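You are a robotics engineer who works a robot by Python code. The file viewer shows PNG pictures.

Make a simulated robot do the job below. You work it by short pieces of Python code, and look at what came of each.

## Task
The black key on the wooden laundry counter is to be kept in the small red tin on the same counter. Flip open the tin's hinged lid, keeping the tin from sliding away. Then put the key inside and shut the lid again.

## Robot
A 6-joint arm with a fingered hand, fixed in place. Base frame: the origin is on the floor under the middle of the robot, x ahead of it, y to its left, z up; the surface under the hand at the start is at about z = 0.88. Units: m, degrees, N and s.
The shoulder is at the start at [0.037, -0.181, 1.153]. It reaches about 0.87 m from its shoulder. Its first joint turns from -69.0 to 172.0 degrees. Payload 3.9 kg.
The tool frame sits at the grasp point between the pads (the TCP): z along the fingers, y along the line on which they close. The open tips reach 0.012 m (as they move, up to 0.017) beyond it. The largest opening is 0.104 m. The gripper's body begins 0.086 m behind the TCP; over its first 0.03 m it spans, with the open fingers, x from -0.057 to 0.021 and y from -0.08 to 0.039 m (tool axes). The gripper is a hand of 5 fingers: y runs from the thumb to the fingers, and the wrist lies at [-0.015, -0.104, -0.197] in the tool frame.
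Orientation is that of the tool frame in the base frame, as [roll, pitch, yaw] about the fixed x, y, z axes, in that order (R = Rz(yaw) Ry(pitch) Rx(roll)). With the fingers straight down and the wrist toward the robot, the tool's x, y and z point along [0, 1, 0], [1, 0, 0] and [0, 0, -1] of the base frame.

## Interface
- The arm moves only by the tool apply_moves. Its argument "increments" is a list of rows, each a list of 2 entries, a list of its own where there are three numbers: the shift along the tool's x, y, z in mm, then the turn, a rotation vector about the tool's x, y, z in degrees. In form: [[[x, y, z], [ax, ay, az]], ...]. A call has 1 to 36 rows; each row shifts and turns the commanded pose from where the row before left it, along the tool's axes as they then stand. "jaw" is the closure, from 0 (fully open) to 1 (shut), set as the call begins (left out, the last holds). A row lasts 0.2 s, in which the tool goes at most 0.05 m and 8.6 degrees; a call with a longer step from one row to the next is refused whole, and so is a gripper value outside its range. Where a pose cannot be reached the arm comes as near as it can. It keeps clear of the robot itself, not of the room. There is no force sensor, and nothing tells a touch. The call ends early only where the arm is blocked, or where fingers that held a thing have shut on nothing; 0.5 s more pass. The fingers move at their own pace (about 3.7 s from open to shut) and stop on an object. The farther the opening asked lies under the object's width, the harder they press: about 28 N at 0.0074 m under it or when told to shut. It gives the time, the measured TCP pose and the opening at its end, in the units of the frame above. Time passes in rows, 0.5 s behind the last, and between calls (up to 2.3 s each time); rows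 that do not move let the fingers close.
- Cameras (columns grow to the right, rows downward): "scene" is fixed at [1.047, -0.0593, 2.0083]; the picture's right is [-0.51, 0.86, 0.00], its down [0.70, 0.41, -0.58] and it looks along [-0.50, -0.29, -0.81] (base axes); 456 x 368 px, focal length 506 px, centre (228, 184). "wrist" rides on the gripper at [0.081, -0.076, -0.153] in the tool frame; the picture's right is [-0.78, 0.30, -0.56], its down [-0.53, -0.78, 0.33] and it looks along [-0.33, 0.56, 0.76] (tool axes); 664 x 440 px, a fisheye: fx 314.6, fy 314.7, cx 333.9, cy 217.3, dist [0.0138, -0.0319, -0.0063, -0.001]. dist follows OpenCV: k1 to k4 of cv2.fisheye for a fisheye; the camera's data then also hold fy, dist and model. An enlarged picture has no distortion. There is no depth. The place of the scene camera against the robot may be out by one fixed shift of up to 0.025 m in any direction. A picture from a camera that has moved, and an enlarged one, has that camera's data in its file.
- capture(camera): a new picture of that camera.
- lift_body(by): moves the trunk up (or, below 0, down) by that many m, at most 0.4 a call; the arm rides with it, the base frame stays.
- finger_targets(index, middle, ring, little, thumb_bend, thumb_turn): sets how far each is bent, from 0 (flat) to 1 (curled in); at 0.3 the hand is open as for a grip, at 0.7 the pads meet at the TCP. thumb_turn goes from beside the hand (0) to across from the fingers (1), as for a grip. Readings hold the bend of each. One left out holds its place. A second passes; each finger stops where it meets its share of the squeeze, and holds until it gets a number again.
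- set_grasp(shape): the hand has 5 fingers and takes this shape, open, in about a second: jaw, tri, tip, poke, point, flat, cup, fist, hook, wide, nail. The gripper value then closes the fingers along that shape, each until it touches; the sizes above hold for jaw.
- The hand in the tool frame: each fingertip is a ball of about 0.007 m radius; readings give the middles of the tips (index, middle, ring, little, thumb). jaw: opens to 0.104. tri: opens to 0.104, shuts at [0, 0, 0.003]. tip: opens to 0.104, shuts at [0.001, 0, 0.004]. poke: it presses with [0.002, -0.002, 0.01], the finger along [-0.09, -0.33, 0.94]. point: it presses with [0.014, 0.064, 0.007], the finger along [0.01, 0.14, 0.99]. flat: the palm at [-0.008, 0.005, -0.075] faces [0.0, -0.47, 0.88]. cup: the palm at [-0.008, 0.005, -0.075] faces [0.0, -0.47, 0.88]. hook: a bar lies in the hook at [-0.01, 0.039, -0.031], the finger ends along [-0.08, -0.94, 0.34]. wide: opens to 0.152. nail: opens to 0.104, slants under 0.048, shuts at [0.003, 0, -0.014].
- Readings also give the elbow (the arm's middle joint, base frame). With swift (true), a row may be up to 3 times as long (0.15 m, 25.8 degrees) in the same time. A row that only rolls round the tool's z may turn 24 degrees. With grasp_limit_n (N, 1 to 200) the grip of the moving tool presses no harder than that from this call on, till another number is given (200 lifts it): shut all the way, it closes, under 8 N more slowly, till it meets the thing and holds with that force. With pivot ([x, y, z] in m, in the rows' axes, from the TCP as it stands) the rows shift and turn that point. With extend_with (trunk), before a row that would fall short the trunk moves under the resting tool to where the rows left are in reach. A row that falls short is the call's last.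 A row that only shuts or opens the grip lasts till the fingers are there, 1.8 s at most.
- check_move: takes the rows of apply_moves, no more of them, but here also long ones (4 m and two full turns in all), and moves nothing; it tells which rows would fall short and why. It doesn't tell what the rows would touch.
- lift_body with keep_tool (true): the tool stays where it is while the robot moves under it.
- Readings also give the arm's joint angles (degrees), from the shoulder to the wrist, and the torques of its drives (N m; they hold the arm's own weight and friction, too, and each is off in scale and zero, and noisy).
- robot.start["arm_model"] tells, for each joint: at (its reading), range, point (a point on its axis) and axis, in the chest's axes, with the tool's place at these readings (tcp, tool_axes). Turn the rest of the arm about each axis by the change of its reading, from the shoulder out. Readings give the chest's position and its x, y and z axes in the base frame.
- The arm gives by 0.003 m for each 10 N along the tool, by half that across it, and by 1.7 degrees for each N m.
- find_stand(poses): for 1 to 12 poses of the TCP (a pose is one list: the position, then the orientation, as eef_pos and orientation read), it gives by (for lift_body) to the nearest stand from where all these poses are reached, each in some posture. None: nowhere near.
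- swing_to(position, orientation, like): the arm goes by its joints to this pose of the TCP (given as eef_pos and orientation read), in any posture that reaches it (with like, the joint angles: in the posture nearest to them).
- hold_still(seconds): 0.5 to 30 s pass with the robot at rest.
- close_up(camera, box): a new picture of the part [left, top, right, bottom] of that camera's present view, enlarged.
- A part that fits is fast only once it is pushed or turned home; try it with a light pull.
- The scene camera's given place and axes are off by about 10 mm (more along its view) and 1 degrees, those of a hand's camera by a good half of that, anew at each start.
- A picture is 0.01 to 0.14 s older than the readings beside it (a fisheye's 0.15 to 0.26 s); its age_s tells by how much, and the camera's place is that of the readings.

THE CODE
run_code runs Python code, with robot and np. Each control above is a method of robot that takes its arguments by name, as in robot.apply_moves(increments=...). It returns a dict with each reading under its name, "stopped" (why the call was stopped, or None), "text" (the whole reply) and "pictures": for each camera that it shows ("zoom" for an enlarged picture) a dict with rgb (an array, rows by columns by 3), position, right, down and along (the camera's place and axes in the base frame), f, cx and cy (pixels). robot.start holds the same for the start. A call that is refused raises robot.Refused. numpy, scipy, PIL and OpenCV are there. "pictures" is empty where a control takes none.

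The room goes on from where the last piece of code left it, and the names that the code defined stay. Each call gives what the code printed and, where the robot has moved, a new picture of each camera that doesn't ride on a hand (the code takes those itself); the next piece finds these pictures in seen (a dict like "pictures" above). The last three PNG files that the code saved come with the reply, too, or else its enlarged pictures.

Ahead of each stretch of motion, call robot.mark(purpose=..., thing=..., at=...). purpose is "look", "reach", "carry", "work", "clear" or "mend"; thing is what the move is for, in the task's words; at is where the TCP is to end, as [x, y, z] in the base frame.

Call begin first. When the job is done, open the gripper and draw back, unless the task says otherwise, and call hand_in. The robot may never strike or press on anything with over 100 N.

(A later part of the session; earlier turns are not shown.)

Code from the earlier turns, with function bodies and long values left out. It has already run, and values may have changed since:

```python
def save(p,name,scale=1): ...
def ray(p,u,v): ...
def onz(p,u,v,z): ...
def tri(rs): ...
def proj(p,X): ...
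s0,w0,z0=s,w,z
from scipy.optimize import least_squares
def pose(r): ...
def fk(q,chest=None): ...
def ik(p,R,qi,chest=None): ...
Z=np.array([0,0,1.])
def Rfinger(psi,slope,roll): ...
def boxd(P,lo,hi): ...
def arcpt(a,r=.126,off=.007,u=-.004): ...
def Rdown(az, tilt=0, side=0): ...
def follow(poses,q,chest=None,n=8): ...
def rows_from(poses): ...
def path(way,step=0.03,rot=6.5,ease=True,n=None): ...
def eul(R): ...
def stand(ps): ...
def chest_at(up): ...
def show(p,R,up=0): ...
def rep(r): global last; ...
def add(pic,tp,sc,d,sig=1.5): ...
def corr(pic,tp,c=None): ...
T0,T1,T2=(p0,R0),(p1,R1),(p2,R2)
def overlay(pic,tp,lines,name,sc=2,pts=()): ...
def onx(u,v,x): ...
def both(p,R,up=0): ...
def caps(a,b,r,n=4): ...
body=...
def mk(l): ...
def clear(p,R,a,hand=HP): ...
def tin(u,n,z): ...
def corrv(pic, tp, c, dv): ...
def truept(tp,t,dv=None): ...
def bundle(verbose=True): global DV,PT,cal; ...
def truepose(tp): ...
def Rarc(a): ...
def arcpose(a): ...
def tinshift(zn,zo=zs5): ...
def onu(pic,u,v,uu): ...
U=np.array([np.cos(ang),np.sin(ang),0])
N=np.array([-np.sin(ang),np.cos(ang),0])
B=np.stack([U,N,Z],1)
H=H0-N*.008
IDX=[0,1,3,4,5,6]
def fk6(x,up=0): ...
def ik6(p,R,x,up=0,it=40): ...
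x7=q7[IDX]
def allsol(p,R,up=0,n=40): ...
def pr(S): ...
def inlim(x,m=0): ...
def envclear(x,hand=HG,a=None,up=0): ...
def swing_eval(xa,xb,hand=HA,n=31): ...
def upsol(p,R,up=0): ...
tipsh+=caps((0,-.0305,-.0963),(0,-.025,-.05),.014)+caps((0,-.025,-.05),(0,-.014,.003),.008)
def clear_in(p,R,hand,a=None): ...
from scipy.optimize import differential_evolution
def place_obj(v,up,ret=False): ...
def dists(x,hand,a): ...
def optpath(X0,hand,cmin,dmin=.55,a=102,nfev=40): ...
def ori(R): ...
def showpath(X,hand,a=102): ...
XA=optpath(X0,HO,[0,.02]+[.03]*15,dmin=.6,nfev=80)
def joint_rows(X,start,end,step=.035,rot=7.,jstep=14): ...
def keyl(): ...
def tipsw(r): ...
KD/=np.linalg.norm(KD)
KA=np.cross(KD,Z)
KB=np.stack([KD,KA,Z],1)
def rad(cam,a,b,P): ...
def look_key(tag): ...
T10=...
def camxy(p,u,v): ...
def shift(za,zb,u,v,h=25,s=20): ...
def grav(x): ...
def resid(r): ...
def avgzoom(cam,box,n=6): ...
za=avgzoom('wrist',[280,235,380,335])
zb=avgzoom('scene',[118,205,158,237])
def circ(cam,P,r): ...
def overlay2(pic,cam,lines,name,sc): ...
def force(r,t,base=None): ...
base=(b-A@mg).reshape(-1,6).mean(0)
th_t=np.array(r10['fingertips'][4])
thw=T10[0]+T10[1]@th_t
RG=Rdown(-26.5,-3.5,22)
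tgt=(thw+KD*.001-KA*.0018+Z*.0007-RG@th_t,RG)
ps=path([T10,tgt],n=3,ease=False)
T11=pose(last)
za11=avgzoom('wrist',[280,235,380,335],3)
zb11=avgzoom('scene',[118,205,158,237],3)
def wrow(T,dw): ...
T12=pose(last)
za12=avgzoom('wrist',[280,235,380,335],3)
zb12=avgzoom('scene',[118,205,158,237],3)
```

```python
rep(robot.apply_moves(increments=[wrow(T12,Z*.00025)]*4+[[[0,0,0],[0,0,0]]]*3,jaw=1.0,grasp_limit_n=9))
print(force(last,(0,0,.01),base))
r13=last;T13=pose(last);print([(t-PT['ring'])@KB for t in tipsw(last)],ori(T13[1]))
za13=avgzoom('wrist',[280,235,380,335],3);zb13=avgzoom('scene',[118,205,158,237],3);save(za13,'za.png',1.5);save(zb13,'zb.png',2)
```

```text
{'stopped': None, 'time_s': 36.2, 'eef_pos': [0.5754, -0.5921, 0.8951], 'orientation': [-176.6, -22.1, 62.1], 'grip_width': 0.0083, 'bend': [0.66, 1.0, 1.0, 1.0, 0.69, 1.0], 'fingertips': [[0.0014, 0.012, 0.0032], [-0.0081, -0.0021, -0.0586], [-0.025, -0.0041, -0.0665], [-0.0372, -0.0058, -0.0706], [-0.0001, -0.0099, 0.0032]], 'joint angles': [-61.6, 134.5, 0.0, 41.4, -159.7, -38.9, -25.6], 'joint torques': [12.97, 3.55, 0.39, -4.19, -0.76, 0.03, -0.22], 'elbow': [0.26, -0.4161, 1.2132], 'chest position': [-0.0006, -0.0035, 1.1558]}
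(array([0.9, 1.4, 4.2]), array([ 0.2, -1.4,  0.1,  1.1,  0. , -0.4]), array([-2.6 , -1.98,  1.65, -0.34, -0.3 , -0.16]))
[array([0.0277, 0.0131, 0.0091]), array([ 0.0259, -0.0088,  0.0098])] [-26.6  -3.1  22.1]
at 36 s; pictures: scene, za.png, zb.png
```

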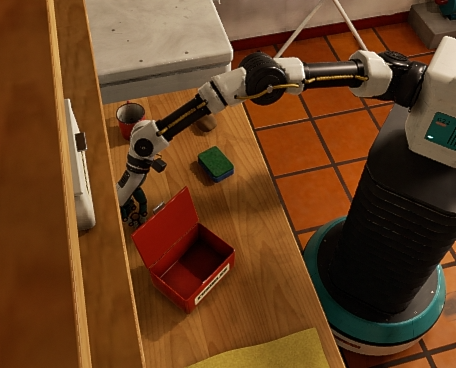

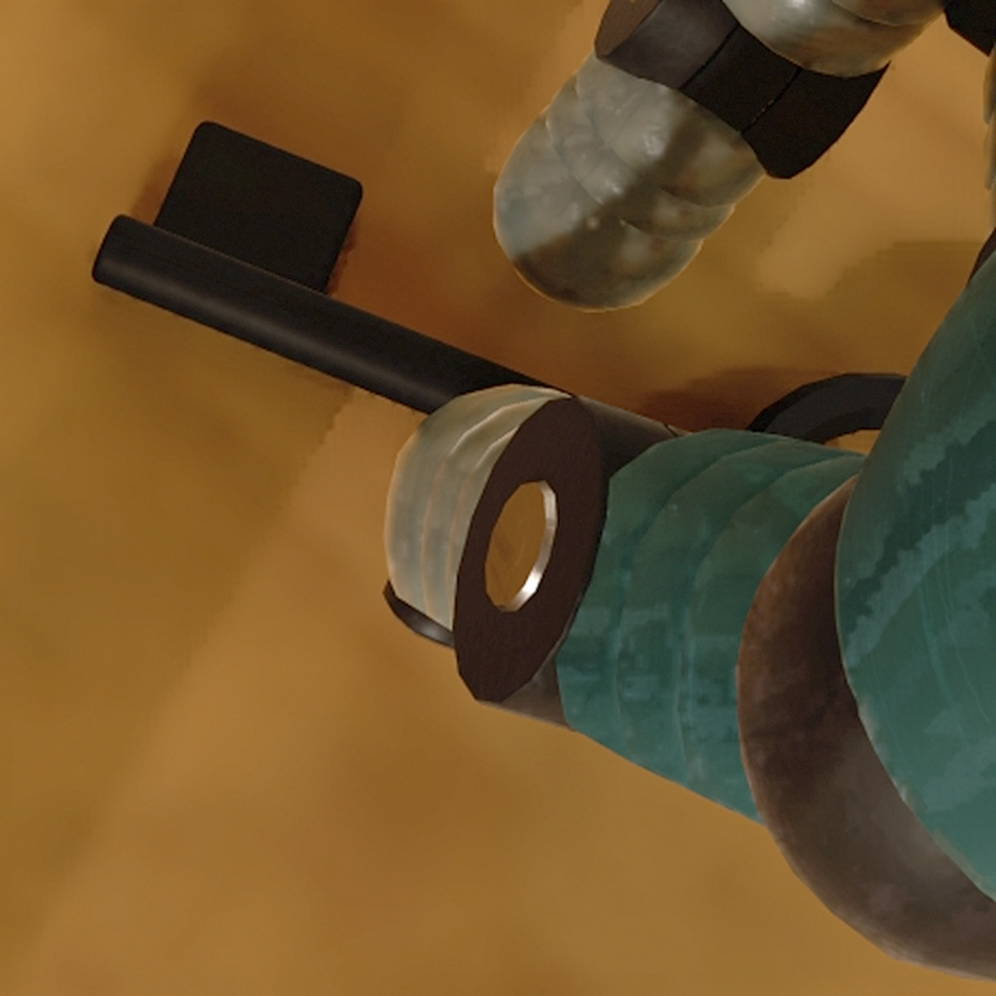

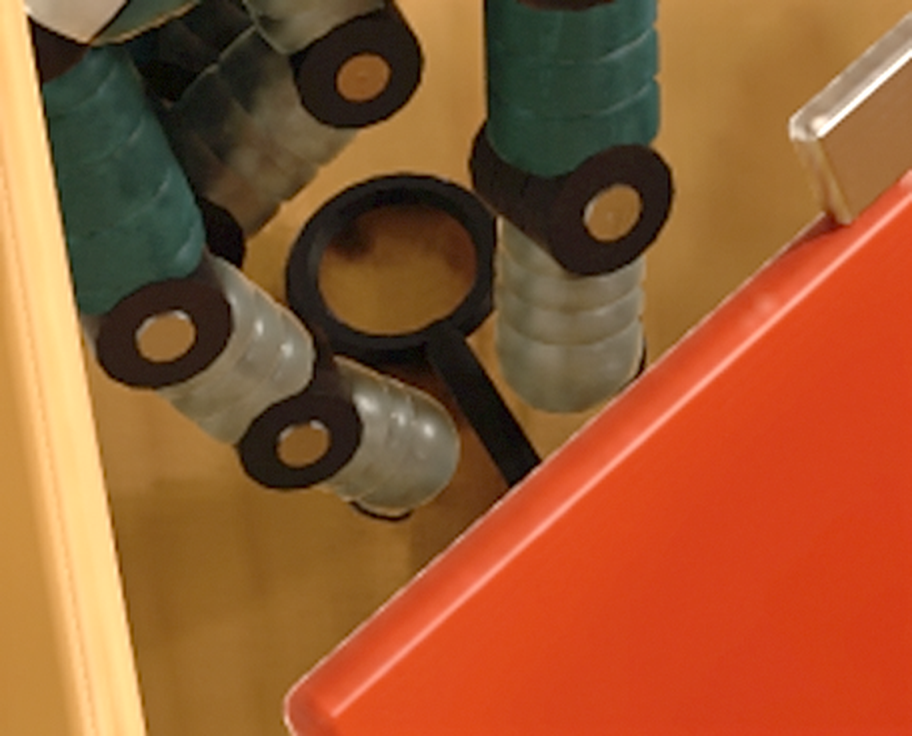

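```python
PLACE=tin(.002,.074,-.06);RP=Rdown(10.5,20,-4)
robot.mark(purpose='carry',thing='the black key',at=[float(v) for v in PLACE])
ps=[T13]+[(T13[0]+Z*dz,Rdown(-26.6+dz*100,-3.1+dz*150,22.1+dz*60)) for dz in(.002,.005,.009,.013,.016)]
rep(robot.apply_moves(increments=rows_from(ps)));cmd=ps[-1]
print(force(last,(0,0,.01),base))
r14=last;T14=pose(last);print([(t-PT['ring'])@KB for t in tipsw(last)],ori(T14[1]))
za14=avgzoom('wrist',[280,235,380,335],3);zb14=avgzoom('scene',[118,205,158,237],3);save(za14,'za.png',1.5);save(zb14,'zb.png',2)
```

```text
{'stopped': None, 'time_s': 37.6, 'eef_pos': [0.5755, -0.5912, 0.9084], 'orientation': [-178.5, -22.9, 64.6], 'grip_width': 0.0084, 'bend': [0.65, 0.99, 1.0, 1.0, 0.68, 1.0], 'fingertips': [[0.0011, 0.0132, 0.004], [-0.0079, -0.0031, -0.0559], [-0.025, -0.0051, -0.0638], [-0.0356, -0.0071, -0.0689], [0.0002, -0.0084, 0.003]], 'joint angles': [-58.4, 133.2, 0.0, 43.2, -159.6, -39.0, -28.7], 'joint torques': [16.33, 6.57, 0.02, -6.18, -0.23, 0.21, -0.01], 'elbow': [0.2545, -0.4218, 1.2236], 'chest position': [-0.0005, -0.0056, 1.156]}
(array([-0.1,  0.8, -2.2]), array([ 0.1, -0.3,  0.1,  0.2,  0. , -0.1]), array([ 1.08,  0.19, -0.42,  0.12, -0.1 ,  0.05]))
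[array([0.0291, 0.0139, 0.022 ]), array([ 0.0268, -0.0076,  0.023 ])] [-24.8  -1.4  22.9]
at 38 s; pictures: scene, za.png, zb.png
```

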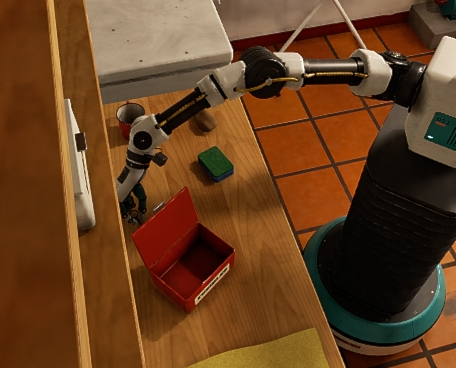

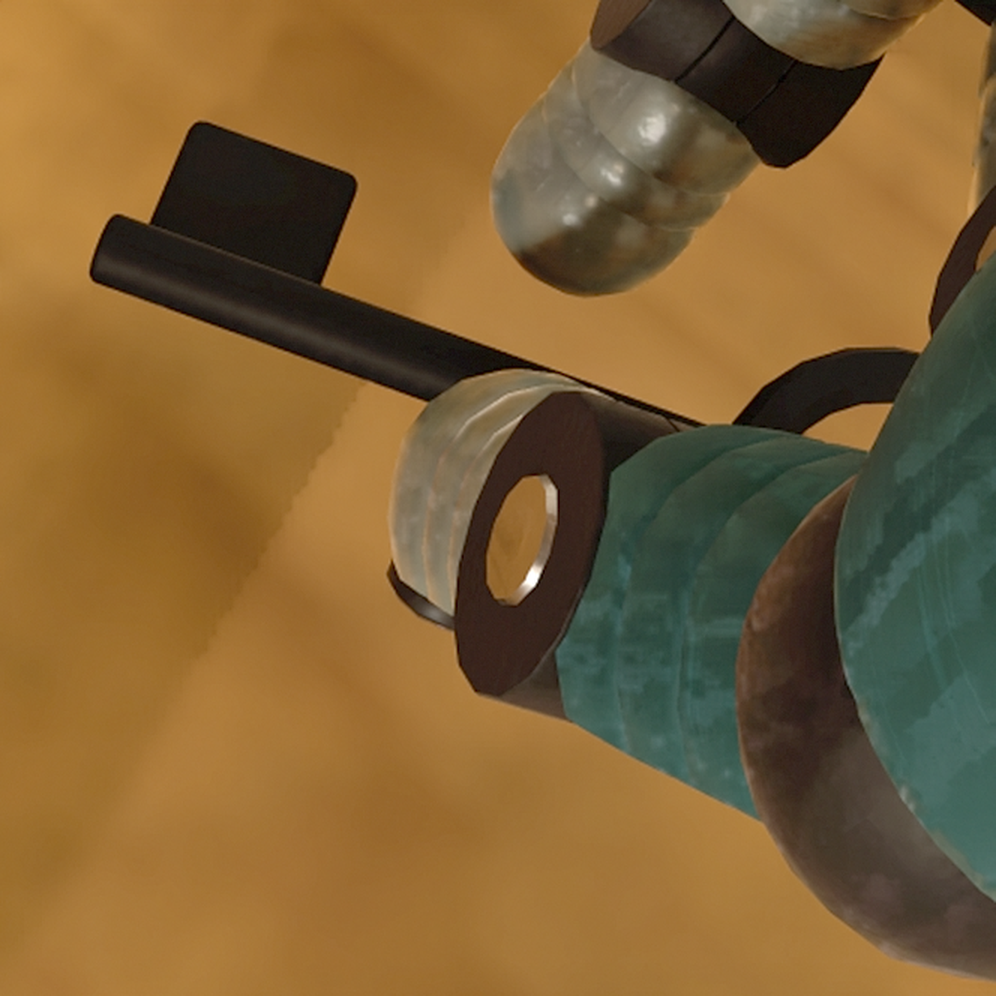

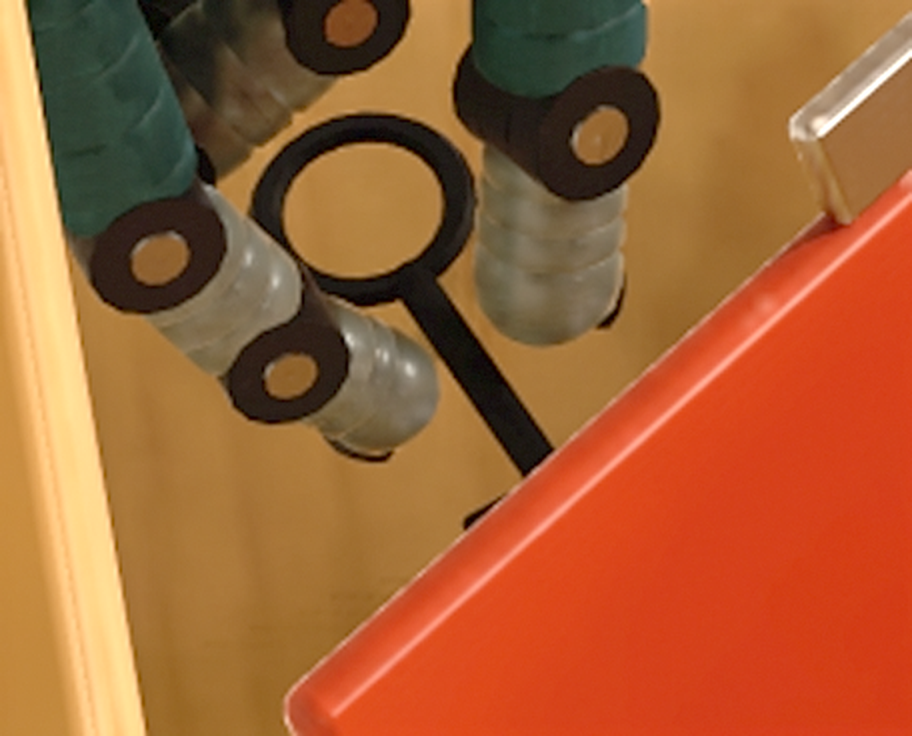

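```python
g0=PT['ring']+KD*.001
kw=caps(g0+KD*.012,g0+KD*.055,.003,6)+[(g0+KD*s+KA*.009,.003) for s in(.044,.052)]+[(g0+.011*(KD*np.cos(t)+KA*np.sin(t)),.003) for t in np.linspace(0,6.283,9)[:-1]]
keyt=[(T13[1].T@(P-(T13[0]-Z*.001)),r) for P,r in kw]
HK=mk(body+tipsh+keyt);KP=mk(keyt)
FLOOR=.8855
def place_pose(v):
    u,n,az,ti,si=v;R=Rdown(az,ti,si);low=((KP[0]@R.T)[:,2]-KP[1]).min();p=tin(u,n,0);p[2]=FLOOR+.002-low;return p,R
def place_obj(v,ret=False):
    p0_,R=place_pose(v);sc=[];o=[];x=np.array([-46,146,80,-100,-15,-120.])
    for dz in(0,.03,.06):
        p=p0_+Z*dz;x,e,d=ik6(p,R,x,it=20);c=clear_in(p,R,HK);o.append((np.round(x),round(d,2),round(c,4)))
        sc+=[c/.009,(147.5-x[1])/2,(x[3]+164)/10,(x[5]+172)/10,d/.5,2-e*2000]
    return o if ret else -min(sc)
s=differential_evolution(place_obj,[(-.03,.03),(.055,.09),(-5,30),(5,35),(-10,15)],maxiter=30,popsize=8,seed=0,polish=False)
print(-s.fun,s.x,place_obj(s.x,True));PLACE,RP=place_pose(s.x);print((PLACE-H)@B)
x14=np.array(r14['joint angles'])[IDX]
OVER=PLACE+Z*.065
xo,e,d=ik6(OVER,RP,[-40,145,80,-110,-12,-110]);print(xo,d)
xm,e,d=ik6(tin(.0,-.03,.19),Rdown(-15,25,45),XA[7]);print(xm,e,d)
X0=np.r_[np.linspace(x14,xm,10)[:-1],np.linspace(xm,xo,9)]
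XB=optpath(X0,HK,[.028]*15+[.024,.02,0],dmin=.6,nfev=100);showpath(XB,HK)
```

```text
1.3150229121819166 [ 0.016   0.0738 12.1257 23.1232 -6.9345] [(array([ -48.,  141.,   77.,  -82.,  -19., -146.]), np.float64(0.83), np.float64(0.0118)), (array([ -43.,  142.,   78.,  -89.,  -16., -139.]), np.float64(0.72), np.float64(0.012)), (array([ -39.,  143.,   79.,  -99.,  -13., -128.]), np.float64(0.66), np.float64(0.012))]
[ 0.016   0.0738 -0.048 ]
[ -38.0321  142.9213   79.081  -101.0371  -12.804  -125.6436] 0.657288054520734
[ -25.012   129.0741   59.5966 -144.0105  -43.4729  -46.9036] 4.456589516670946e-08 1.3686627377188527
[ -58.  133.   43. -160.  -39.  -29.] [-0.015 -0.145 -0.051] [-24.9  -1.1  22.6] 1.08 0.057 0.186
[ -54.  132.   44. -158.  -40.  -32.] [-0.005 -0.138 -0.015] [-22.7   3.1  24.8] 1.11 0.065 0.162
[ -49.  132.   45. -157.  -41.  -35.] [ 0.004 -0.131  0.02 ] [-20.9   7.   26.2] 1.14 0.079 0.136
[ -45.  132.   46. -156.  -41.  -37.] [ 0.012 -0.123  0.053] [-19.3  10.8  27. ] 1.16 0.073 0.112
[ -42.  132.   47. -155.  -41.  -40.] [ 0.019 -0.114  0.084] [-17.7  14.4  27.3] 1.19 0.058 0.092
[ -39.  133.   47. -154.  -40.  -42.] [ 0.025 -0.104  0.111] [-15.9  17.9  27. ] 1.23 0.041 0.075
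[ -37.  134.   49. -153.  -40.  -45.] [ 0.031 -0.09   0.135] [-13.7  21.1  26.1] 1.27 0.028 0.064
[ -34.  135.   51. -151.  -38.  -48.] [ 0.036 -0.072  0.153] [-11.1  24.   24.4] 1.31 0.028 0.06
[ -32.  137.   55. -150.  -36.  -53.] [ 0.039 -0.05   0.165] [-8.  26.6 21.9] 1.34 0.028 0.062
[ -30.  138.   58. -148.  -33.  -58.] [ 0.041 -0.028  0.171] [-4.6 28.6 18.7] 1.34 0.028 0.069
[ -29.  139.   63. -145.  -29.  -63.] [ 0.041 -0.004  0.17 ] [-1.2 30.  15. ] 1.29 0.033 0.081
[ -28.  141.   67. -141.  -26.  -70.] [0.04  0.018 0.164] [ 2.1 30.8 10.8] 1.22 0.034 0.096
[ -28.  142.   71. -137.  -22.  -77.] [0.038 0.038 0.152] [ 5.1 30.8  6.7] 1.11 0.028 0.111
[ -28.  144.   74. -131.  -19.  -85.] [0.035 0.054 0.134] [ 7.5 30.3  2.9] 1.01 0.028 0.127
[ -30.  144.   76. -125.  -16.  -95.] [0.031 0.064 0.11 ] [ 9.2 29.2 -0.1] 0.91 0.031 0.142
[ -32.  144.   78. -118.  -15. -104.] [0.026 0.069 0.082] [10.5 27.6 -2.6] 0.83 0.032 0.159
[ -35.  143.   79. -110.  -14. -115.] [0.021 0.072 0.051] [11.4 25.6 -4.9] 0.74 0.028 0.179
[ -38.  143.   79. -101.  -13. -126.] [0.016 0.074 0.017] [12.1 23.1 -6.9] 0.66 0.012 0.202
at 38 s; pictures: none, as the robot has not moved
```

```python
def sz(pic,tp,u,v):
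    o,d=ray(corr(pic,tp),u,v);f=lambda P:np.array([(P[0]-P[1]),P[2]]);return f(o),f(d)
def isect(a,b):
    t=np.linalg.solve(np.stack([a[1],-b[1]],1),b[0]-a[0]);return a[0]+a[1]*t[0]
e1=isect(sz(s0,None,285/2.5,460/2.5),sz(w0,T0,862/1.5,140/1.5));e2=isect(sz(s0,None,285/2.5,460/2.5),sz(w0,T0,885/1.5,130/1.5));print(e1,e2)
ps=joint_rows(XB,T14,(OVER+Z*.008,RP),step=.03,rot=6);rows=rows_from(ps);print(len(rows))
chk=robot.check_move(increments=rows_from(ps+[(PLACE,RP)]))['text'];print(chk)
if chk.startswith('every') and min(e1[1],e2[1])>1.35:
    robot.mark(purpose='carry',thing='the black key',at=[float(v) for v in PLACE])
    rep(robot.apply_moves(increments=rows));cmd=ps[-1]
    r15=last;T15=pose(last);print((T15[0]-H)@B,(cmd[0]-H)@B,ori(T15[1]))
    rim=[([tin(u,n,0) for u,n in[(-.079,.006),(.079,.006),(.079,.113),(-.079,.113),(-.079,.006)]],'cyan'),([tin(u,n,FLOOR-H[2]) for u,n in[(-.079,.006),(.079,.006),(.079,.113),(-.079,.113),(-.079,.006)]],'yellow')]
    z15=avgzoom('wrist',[170,130,470,430],2);overlay(z15,T15,rim,'z15.png',1.8,[(T15[0]+T15[1]@P,'lime') for P in KP[0]])
    zs15=avgzoom('scene',[115,185,265,315],2);overlay(zs15,None,rim[:1],'zs15.png',2.5,[(T15[0]+T15[1]@P,'lime') for P in KP[0][[5,12]]])
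```

```text
[1.1763 1.3802] [1.1739 1.4004]
19
every row is in reach
fingertips at the last pose, as now bent (base frame): [[0.655, -0.378, 0.915], [0.617, -0.388, 0.965], [0.615, -0.405, 0.973], [0.613, -0.416, 0.978], [0.635, -0.383, 0.908]]
{'stopped': None, 'time_s': 41.7, 'eef_pos': [0.6411, -0.3834, 0.988], 'orientation': [156.7, 6.5, 99.5], 'grip_width': 0.0084, 'bend': [0.65, 0.99, 1.0, 1.0, 0.68, 1.0], 'fingertips': [[0.0011, 0.0132, 0.004], [-0.0079, -0.0031, -0.0559], [-0.025, -0.0051, -0.0638], [-0.0356, -0.0071, -0.0689], [0.0002, -0.0084, 0.003]], 'joint angles': [-35.9, 142.4, 0.0, 80.4, -103.0, -11.7, -124.5], 'joint torques': [15.75, 6.27, 0.1, -4.61, 0.41, -0.66, 0.03], 'elbow': [0.2357, -0.3852, 1.3259], 'chest position': [0.0003, -0.0032, 1.155]}
[0.0141 0.072  0.0266] [0.016  0.0738 0.025 ] [12.3 23.1 -7.1]
at 42 s; pictures: scene, z15.png, zs15.png
```

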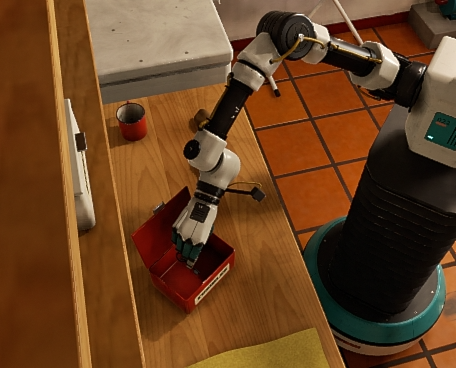

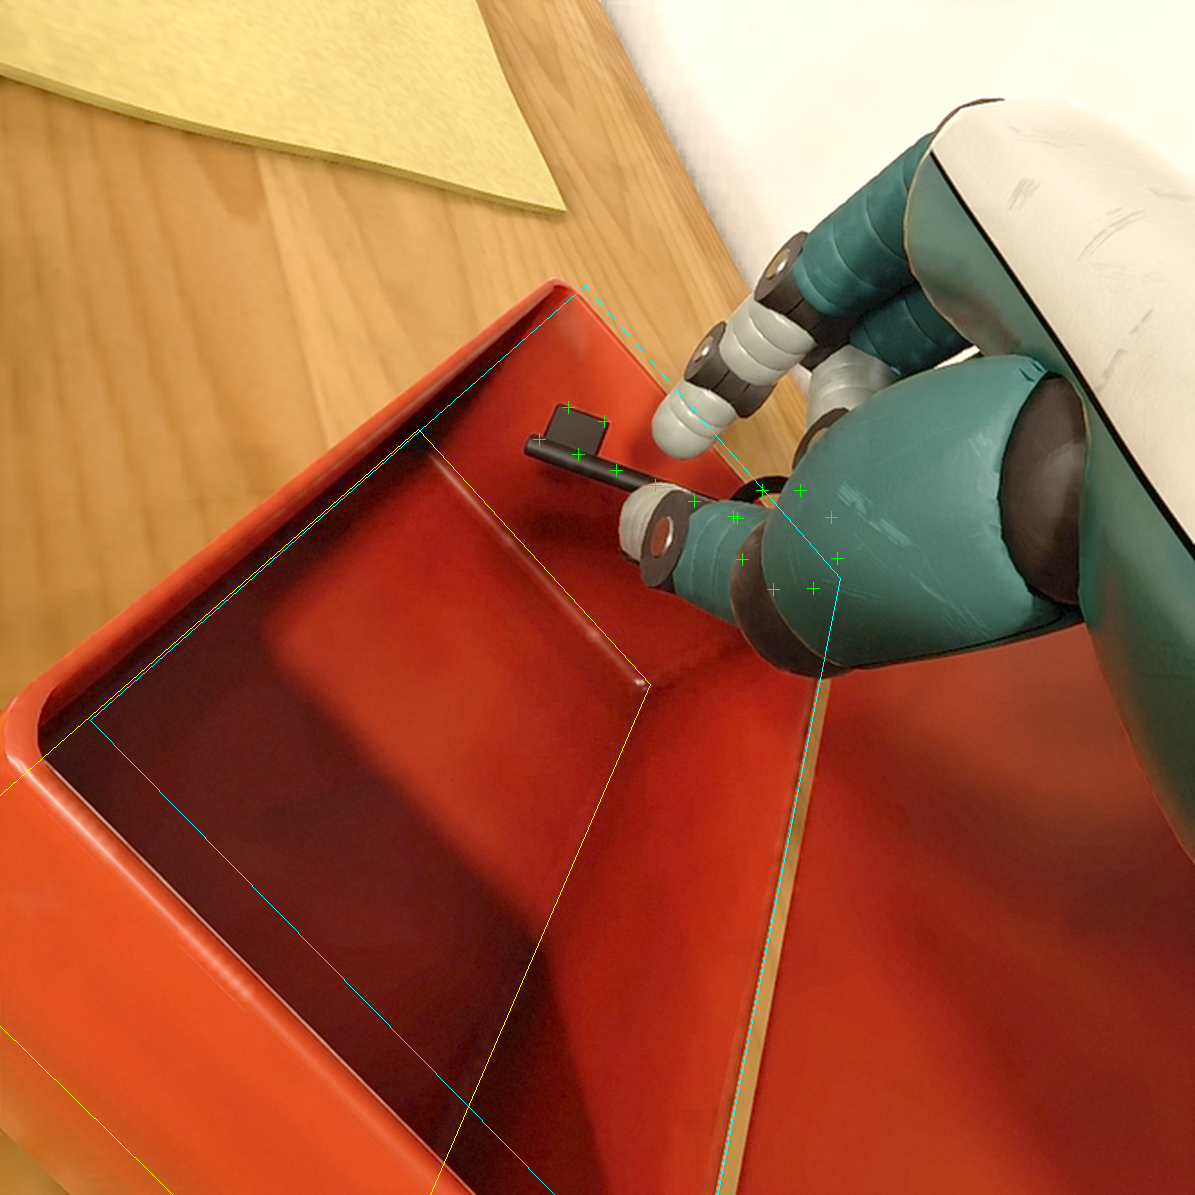

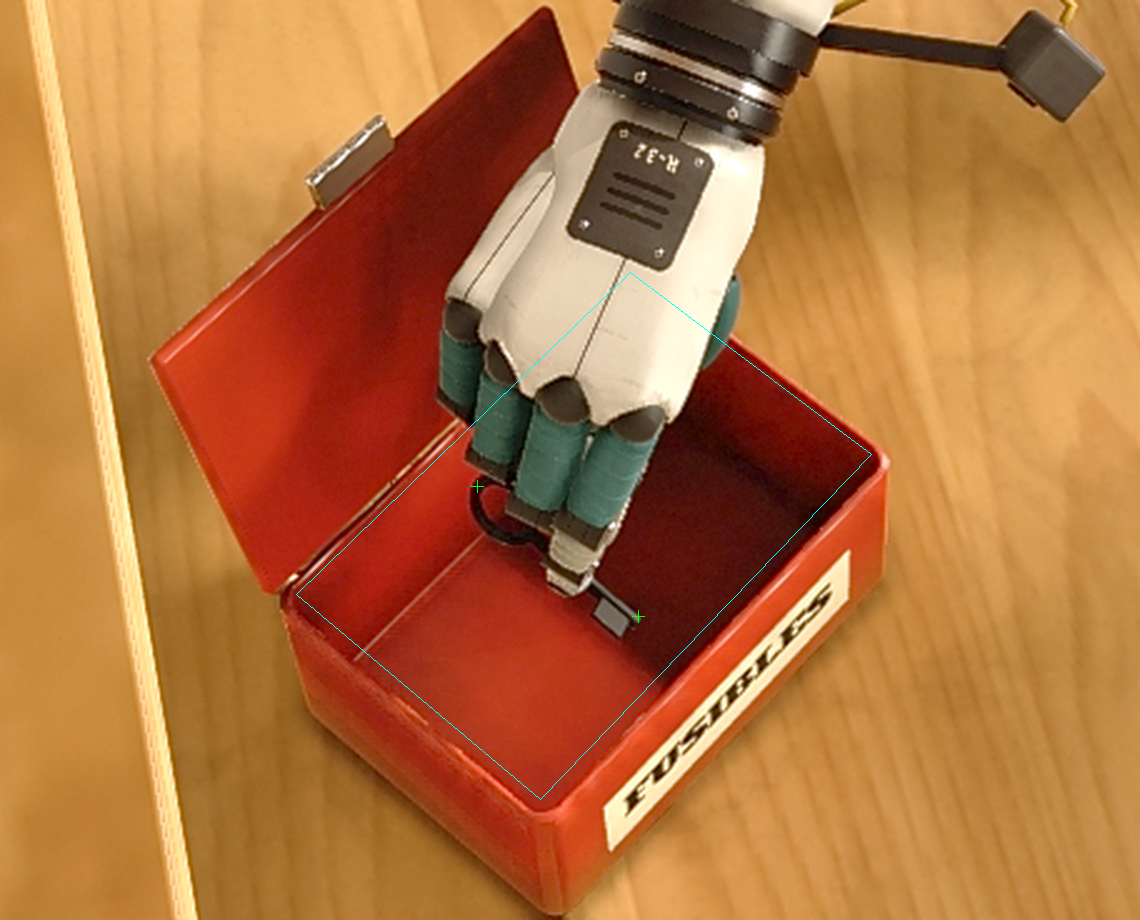

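```python
ps=path([T15,(PLACE+N*.001-Z*.002,RP)],step=.014)
rep(robot.apply_moves(increments=rows_from(ps)));cmd=ps[-1]
print(force(last,(0,0,.01),base),(pose(last)[0]-H)@B)
if last['stopped'] is None:
    robot.mark(purpose='clear',thing='the black key',at=[float(v) for v in OVER+Z*.02])
    rep(robot.apply_moves(increments=[[[0,0,0],[0,0,0]]],jaw=0.66))
r16=last;T16=pose(last)
z16=avgzoom('wrist',[170,130,470,430],2);save(z16,'z16.png',1.8)
zs16=avgzoom('scene',[115,185,265,315],2);overlay(zs16,None,rim[:1],'zs16.png',2.5)
```

```text
{'stopped': None, 'time_s': 43.7, 'eef_pos': [0.6433, -0.3806, 0.9112], 'orientation': [156.5, 6.3, 99.3], 'grip_width': 0.0084, 'bend': [0.65, 0.99, 1.0, 1.0, 0.68, 1.0], 'fingertips': [[0.0011, 0.0132, 0.004], [-0.0079, -0.0031, -0.0559], [-0.025, -0.0051, -0.0638], [-0.0356, -0.0071, -0.0689], [0.0002, -0.0084, 0.003]], 'joint angles': [-48.4, 141.0, 0.0, 77.0, -79.4, -19.7, -148.7], 'joint torques': [16.38, 5.86, 0.19, -4.46, 0.62, -1.02, -0.02], 'elbow': [0.2649, -0.3902, 1.2793], 'chest position': [0.0003, -0.0034, 1.155]}
(array([ 0.6,  0.4, -0.7]), array([-0.3,  1.4, -1.3, -3. , -0.5,  0.1]), array([ 0.12,  0.48, -0.52, -0.3 , -0.03, -0.  ])) [ 0.0158  0.0752 -0.0502]
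{'stopped': None, 'time_s': 45.0, 'eef_pos': [0.6434, -0.3805, 0.9112], 'orientation': [156.5, 6.4, 99.3], 'grip_width': 0.0364, 'bend': [0.56, 0.93, 0.95, 0.97, 0.55, 1.0], 'fingertips': [[0.0006, 0.0255, 0.0044], [-0.0082, -0.0033, -0.0479], [-0.025, -0.0068, -0.0559], [-0.0366, -0.0071, -0.0618], [0.0002, -0.0259, 0.0029]], 'joint angles': [-48.4, 141.1, 0.0, 77.0, -79.4, -19.7, -148.7], 'joint torques': [16.96, 5.37, 0.07, -4.08, 0.53, -0.91, -0.01], 'elbow': [0.2664, -0.3864, 1.2809], 'chest position': [0.0003, -0.0033, 1.155]}
at 45 s; pictures: scene, z16.png, zs16.png
```

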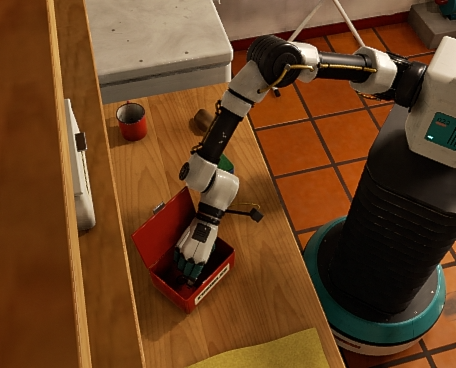

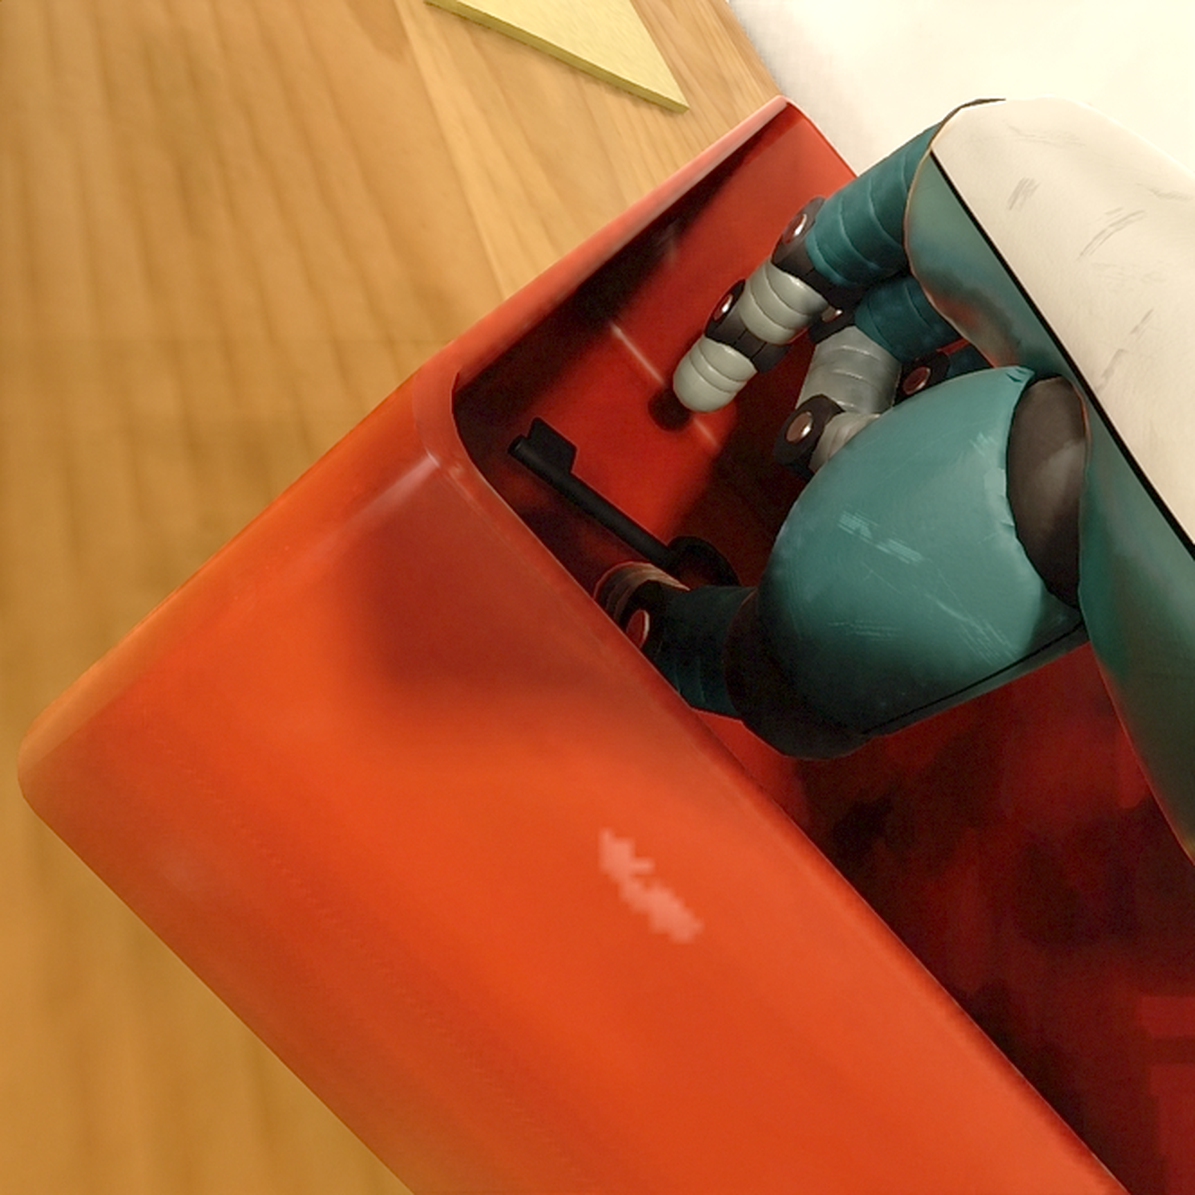

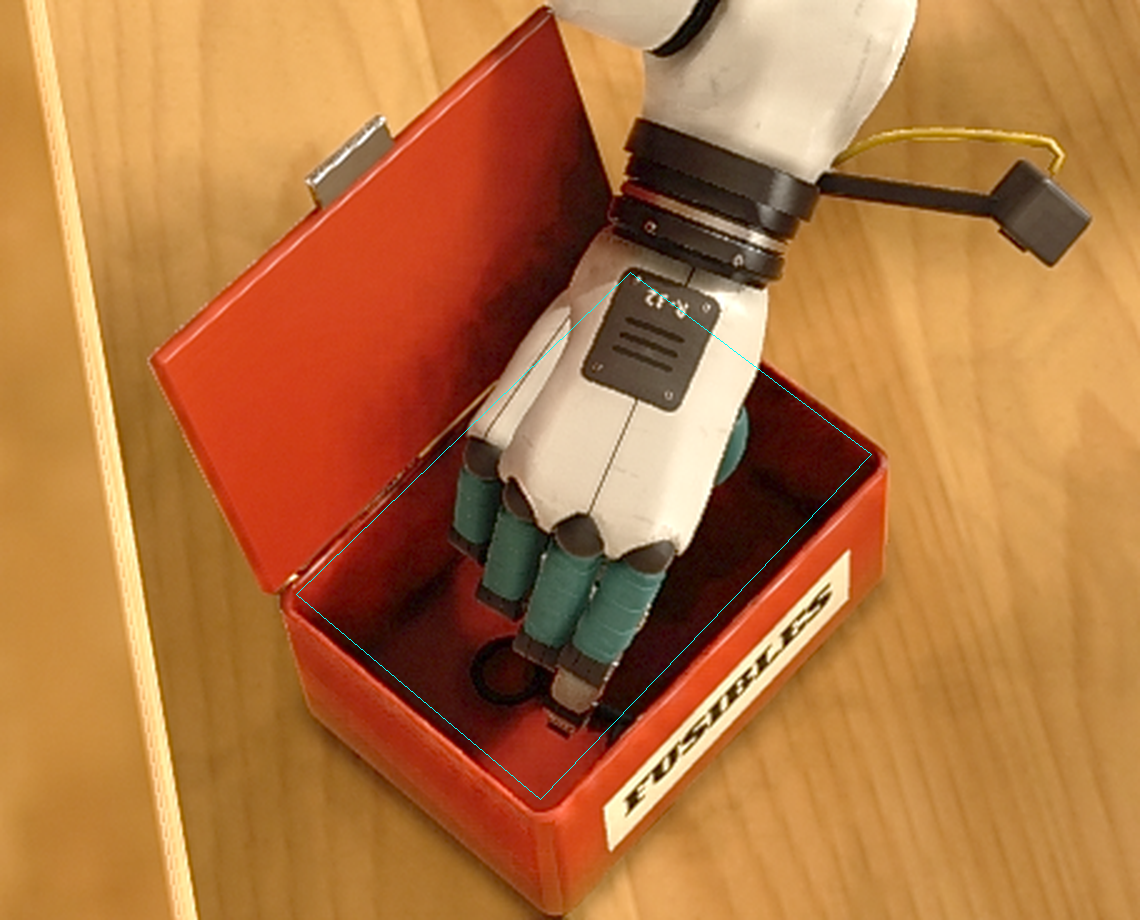

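```python
x16=np.array(r16['joint angles'])[IDX]
ti_=np.array([.0006,.0255,.004]);tt_=np.array([.0002,-.0259,.003])
fist=[]
for x,y,z,L in[(-.01,.03,-.08,.054),(-.028,.025,-.080,.050),(-.047,.014,-.082,.042)]:
    fist+=caps((x,y,z),(x,y-.002,z+L),.0105)+caps((x,y-.002,z+L),(x*.85,-.008,z+L-.003),.0105)
idxc=caps((.010,.0276,-.0814),(.005,.037,-.037),.009)+caps((.005,.037,-.037),(.002,.033,-.012),.008,3)
thc=caps((0,-.0305,-.0963),(0,-.030,-.05),.014)+caps((0,-.030,-.05),(0,-.028,-.016),.0095,3)
HC=mk(body+fist+idxc+thc+[(ti_,.008),(tt_,.009)]);HB=mk(body+fist);HI_=mk(idxc);HT=mk(thc+[(tt_,.009)])
def lidframe(a):
    a=np.radians(a);return np.stack([U,N*np.cos(a)+Z*np.sin(a),-N*np.sin(a)+Z*np.cos(a)],1)
def sboxd(P,lo,hi):
    lo=np.array(lo);hi=np.array(hi);q=np.maximum(lo-P,P-hi);return np.linalg.norm(np.maximum(q,0),axis=1)+np.minimum(q.max(1),0)
def dlid(p,R,h,a):
    L=(p+h[0]@R.T-H)@lidframe(a);return min((sboxd(L,(-.085,0,0),(.085,.1195,.005))-h[1]).min(),(sboxd(L,(-.015,.118,0),(.015,.133,.004))-h[1]).min())
def dbox(p,R,h): return (sboxd((p+h[0]@R.T-H)@B,(-.085,.002,-.08),(.083,.119,0))-h[1]).min()
AS=[102,90,78,66,54,42,30,20,10,0]
def close_terms(x,a):
    p,R,J,pt=fk6(x);d=np.linalg.det(J)*1e4
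    I=(p+R@ti_-H)@lidframe(a);T=(p+R@tt_-H)@B;rt=np.hypot(T[1],T[2]);ac=max(0,min(a,np.degrees(np.arctan2(T[2],T[1])+np.arcsin(.011/rt))))
    return dict(p=p,R=R,d=d,I=I,T=T,rt=rt,ac=ac,cb=min(dlid(p,R,HB,a),dlid(p,R,HB,ac),dbox(p,R,HB)),ci=dlid(p,R,HI_,a),ct=min(dbox(p,R,HT),dlid(p,R,HT,a)+.004),tb=min((p+HC[0]@R.T)[:,2]-HC[1])-.88)
def fclose(v):
    X=v.reshape(-1,6);D=[close_terms(x,a) for x,a in zip(X,AS)];r=[]
    F=np.array([np.r_[d['I'],.06*d['R'].ravel(),np.radians(x)*.02] for d,x in zip(D,X)])
    for i,(d,x,a) in enumerate(zip(D,X,AS)):
        m=lambda v:max(0,v);c=1. if a>=30 else 0.
        r+=[[(d['I'][2]-.014)*1000,m(-.072-d['I'][0])*600,m(d['I'][1]-.108)*600,m(.085-d['I'][1])*400,c*m(-.076-d['T'][0])*400,c*m(d['rt']-.116)*400,
             m(.012-d['cb'])*500,m(.003-d['ci'])*500,m(.009-d['ct'])*500,m(.03-d['tb'])*300,m(.55-d['d'])*10,m(x[1]-145),m(x[2]-138),m(-160-x[5])*.5,m(-62-x[0])]]
        r+=[(F[i+1]-2*F[i]+F[i-1])*80 if 0<i<len(AS)-1 else F[0]*0,(F[i]-F[i-1])*30 if i else F[0]*0]
    return np.concatenate(r)
best=[]
for psi,sl_,ro,u in[(85,45,95,-.07),(100,50,110,-.06),(110,45,120,-.07),(90,35,130,-.07)]:
    X=[];x=x7.copy()
    for a in AS:
        R=Rfinger(psi,sl_,ro+(a-50)*.3);x,e,d=ik6(H+lidframe(a)@np.array([u,.1,.014])-R@ti_,R,x);X.append(x)
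    v=np.ravel(X);n=len(AS);m=len(fclose(v))//n;S=np.zeros((m*n,6*n))
    for i in range(n): S[i*m:(i+1)*m,max(0,i-1)*6:min(n,i+2)*6]=1
    s=least_squares(fclose,v,jac_sparsity=S,max_nfev=80,x_scale=5.);best.append((s.cost,s.x.reshape(-1,6)));print(s.cost)
XC=min(best,key=lambda b:b[0])[1]
for x,a in zip(XC,AS):
    d=close_terms(x,a);print(a,np.round(x),ori(d['R']),{k:np.round(d[k],3).tolist() for k in('d','I','T','rt','ac','cb','ci','ct','tb')})
```

```text
42.48190800460444
42.666174050306715
42.706054177309326
42.43368279566437
102 [ -29.  118.  127.    9.  -84. -151.] [-97.4   3.7  70.8] {'d': 1.004, 'I': [-0.073, 0.094, 0.014], 'T': [-0.077, 0.018, 0.086], 'rt': 0.088, 'ac': 85.494, 'cb': 0.01, 'ci': 0.007, 'ct': 0.03, 'tb': 0.129}
90 [ -24.  121.  129.   18.  -78. -149.] [-96.9  -4.9  68.2] {'d': 0.969, 'I': [-0.073, 0.09, 0.014], 'T': [-0.077, 0.037, 0.094], 'rt': 0.101, 'ac': 74.788, 'cb': 0.01, 'ci': 0.01, 'ct': 0.032, 'tb': 0.134}
78 [ -20.  123.  131.   29.  -70. -146.] [-97.5 -15.3  64.9] {'d': 0.943, 'I': [-0.073, 0.085, 0.014], 'T': [-0.076, 0.053, 0.1], 'rt': 0.113, 'ac': 67.402, 'cb': 0.01, 'ci': 0.012, 'ct': 0.025, 'tb': 0.137}
66 [ -15.  129.  129.   46.  -57. -142.] [-103.8  -30.2   59.1] {'d': 0.954, 'I': [-0.074, 0.079, 0.014], 'T': [-0.072, 0.064, 0.104], 'rt': 0.122, 'ac': 63.704, 'cb': 0.01, 'ci': 0.012, 'ct': 0.009, 'tb': 0.14}
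54 [ -13.  137.  122.   81.  -38. -141.] [-131.   -54.2   39. ] {'d': 0.812, 'I': [-0.073, 0.076, 0.014], 'T': [-0.058, 0.059, 0.111], 'rt': 0.126, 'ac': 54, 'cb': 0.01, 'ci': 0.009, 'ct': 0.009, 'tb': 0.143}
42 [ -13.  140.  118.  102.  -28. -137.] [-176.8  -65.3    3.8] {'d': 0.537, 'I': [-0.073, 0.079, 0.014], 'T': [-0.053, 0.055, 0.11], 'rt': 0.123, 'ac': 42, 'cb': 0.011, 'ci': 0.005, 'ct': 0.035, 'tb': 0.136}
30 [ -14.  139.  120.   96.  -24. -119.] [155.3 -65.9 -16.6] {'d': 0.473, 'I': [-0.073, 0.083, 0.014], 'T': [-0.053, 0.06, 0.101], 'rt': 0.118, 'ac': 30, 'cb': 0.011, 'ci': 0.003, 'ct': 0.048, 'tb': 0.126}
20 [ -16.  140.  121.   88.  -23. -105.] [146.5 -65.2 -20.8] {'d': 0.512, 'I': [-0.073, 0.085, 0.014], 'T': [-0.054, 0.067, 0.09], 'rt': 0.112, 'ac': 20, 'cb': 0.012, 'ci': 0.002, 'ct': 0.051, 'tb': 0.115}
10 [-19. 142. 121.  84. -22. -96.] [143.5 -64.  -20.6] {'d': 0.537, 'I': [-0.072, 0.085, 0.014], 'T': [-0.053, 0.072, 0.075], 'rt': 0.104, 'ac': 10, 'cb': 0.013, 'ci': 0.002, 'ct': 0.052, 'tb': 0.102}
0 [-22. 144. 120.  82. -20. -91.] [141.5 -62.7 -20. ] {'d': 0.548, 'I': [-0.072, 0.085, 0.014], 'T': [-0.052, 0.074, 0.06], 'rt': 0.096, 'ac': 0, 'cb': 0.015, 'ci': 0.002, 'ct': 0.05, 'tb': 0.088}
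at 45 s; pictures: none, as the robot has not moved
```

```python
def fclose2(v):
    X=v.reshape(-1,6);r=fclose(v).reshape(len(AS),-1);ex=[]
    for x,a in zip(X,AS):
        p,R=fk6(x)[:2];ex.append(max(0,((p+R@tt_-H)@lidframe(a))[2]+.016)*1500)
    return np.c_[r,ex].ravel()
def Rcage(phi,pitch,yaw):
    phi,pitch,yaw=np.radians([phi,pitch,yaw]);z=(U*np.cos(yaw)+N*np.sin(yaw))*np.cos(pitch)-Z*np.sin(pitch)
    y=-N*np.cos(phi)+Z*np.sin(phi);y-=z*(y@z);y/=np.linalg.norm(y);return np.stack([np.cross(y,z),y,z],1)
best=[]
for pitch,yaw in[(25,10),(35,20),(35,35)]:
    X=[];x=x7.copy()
    for a in AS:
        R=Rcage(np.interp(a,[0,102],[45,10]),pitch,yaw*(1-a/102)-10*a/102);x,e,d=ik6(H+lidframe(a)@np.array([-.072,.1,.014])-R@ti_,R,x);X.append(x)
    v=np.ravel(X);n=len(AS);m=len(fclose2(v))//n;S=np.zeros((m*n,6*n))
    for i in range(n): S[i*m:(i+1)*m,max(0,i-1)*6:min(n,i+2)*6]=1
    s=least_squares(fclose2,v,jac_sparsity=S,max_nfev=100,x_scale=5.);best.append((s.cost,s.x.reshape(-1,6)));print(s.cost)
XC=min(best,key=lambda b:b[0])[1]
for x,a in zip(XC,AS):
    d=close_terms(x,a);print(a,np.round(x),ori(d['R']),{k:np.round(d[k],3).tolist() for k in('d','I','T','rt','ac','cb','ci','ct','tb')})
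```

```text
5.928422782125542
6.911225830431733
12.43162305763355
102 [ -52.  124.  114.  -15. -104. -159.] [-95.8  41.8  76.9] {'d': 1.416, 'I': [-0.072, 0.085, 0.014], 'T': [-0.076, 0.007, 0.046], 'rt': 0.047, 'ac': 95.592, 'cb': 0.011, 'ci': 0.003, 'ct': 0.011, 'tb': 0.035}
90 [ -52.  128.  117.  -10. -107. -158.] [-96.1  42.3  75.6] {'d': 1.414, 'I': [-0.073, 0.085, 0.014], 'T': [-0.076, 0.024, 0.05], 'rt': 0.056, 'ac': 76.242, 'cb': 0.011, 'ci': 0.004, 'ct': 0.019, 'tb': 0.042}
78 [ -52.  134.  119.   -4. -110. -156.] [-96.4  42.3  74.6] {'d': 1.405, 'I': [-0.073, 0.085, 0.014], 'T': [-0.076, 0.042, 0.051], 'rt': 0.066, 'ac': 60.535, 'cb': 0.011, 'ci': 0.006, 'ct': 0.025, 'tb': 0.046}
66 [ -53.  139.  120.    2. -112. -153.] [-96.6  41.9  74.5] {'d': 1.395, 'I': [-0.073, 0.085, 0.014], 'T': [-0.076, 0.06, 0.049], 'rt': 0.077, 'ac': 47.498, 'cb': 0.01, 'ci': 0.008, 'ct': 0.03, 'tb': 0.045}
54 [ -55.  143.  121.    6. -113. -148.] [-96.3  41.1  75.4] {'d': 1.396, 'I': [-0.073, 0.085, 0.014], 'T': [-0.077, 0.077, 0.043], 'rt': 0.088, 'ac': 36.357, 'cb': 0.01, 'ci': 0.009, 'ct': 0.032, 'tb': 0.037}
42 [ -56.  145.  121.    6. -113. -145.] [-93.8  39.8  75.8] {'d': 1.412, 'I': [-0.072, 0.085, 0.014], 'T': [-0.078, 0.093, 0.034], 'rt': 0.099, 'ac': 26.684, 'cb': 0.01, 'ci': 0.011, 'ct': 0.025, 'tb': 0.03}
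30 [ -57.  145.  121.    3. -111. -144.] [-89.   37.7  74.1] {'d': 1.422, 'I': [-0.071, 0.087, 0.014], 'T': [-0.08, 0.108, 0.024], 'rt': 0.111, 'ac': 18.436, 'cb': 0.009, 'ci': 0.012, 'ct': 0.015, 'tb': 0.03}
20 [ -55.  145.  124.    1. -106. -146.] [-82.6  34.9  68.8] {'d': 1.367, 'I': [-0.072, 0.096, 0.014], 'T': [-0.086, 0.125, 0.017], 'rt': 0.126, 'ac': 12.569, 'cb': 0.011, 'ci': 0.013, 'ct': 0.009, 'tb': 0.045}
10 [ -55.  145.  124.   -1. -102. -149.] [-76.7  34.8  63.2] {'d': 1.367, 'I': [-0.072, 0.102, 0.014], 'T': [-0.09, 0.136, 0.002], 'rt': 0.136, 'ac': 5.556, 'cb': 0.012, 'ci': 0.013, 'ct': 0.009, 'tb': 0.049}
0 [ -56.  145.  124.   -3. -100. -153.] [-70.9  35.9  57.2] {'d': 1.391, 'I': [-0.072, 0.107, 0.014], 'T': [-0.094, 0.143, -0.016], 'rt': 0.144, 'ac': 0, 'cb': 0.012, 'ci': 0.013, 'ct': 0.016, 'tb': 0.047}
at 45 s; pictures: none, as the robot has not moved
```

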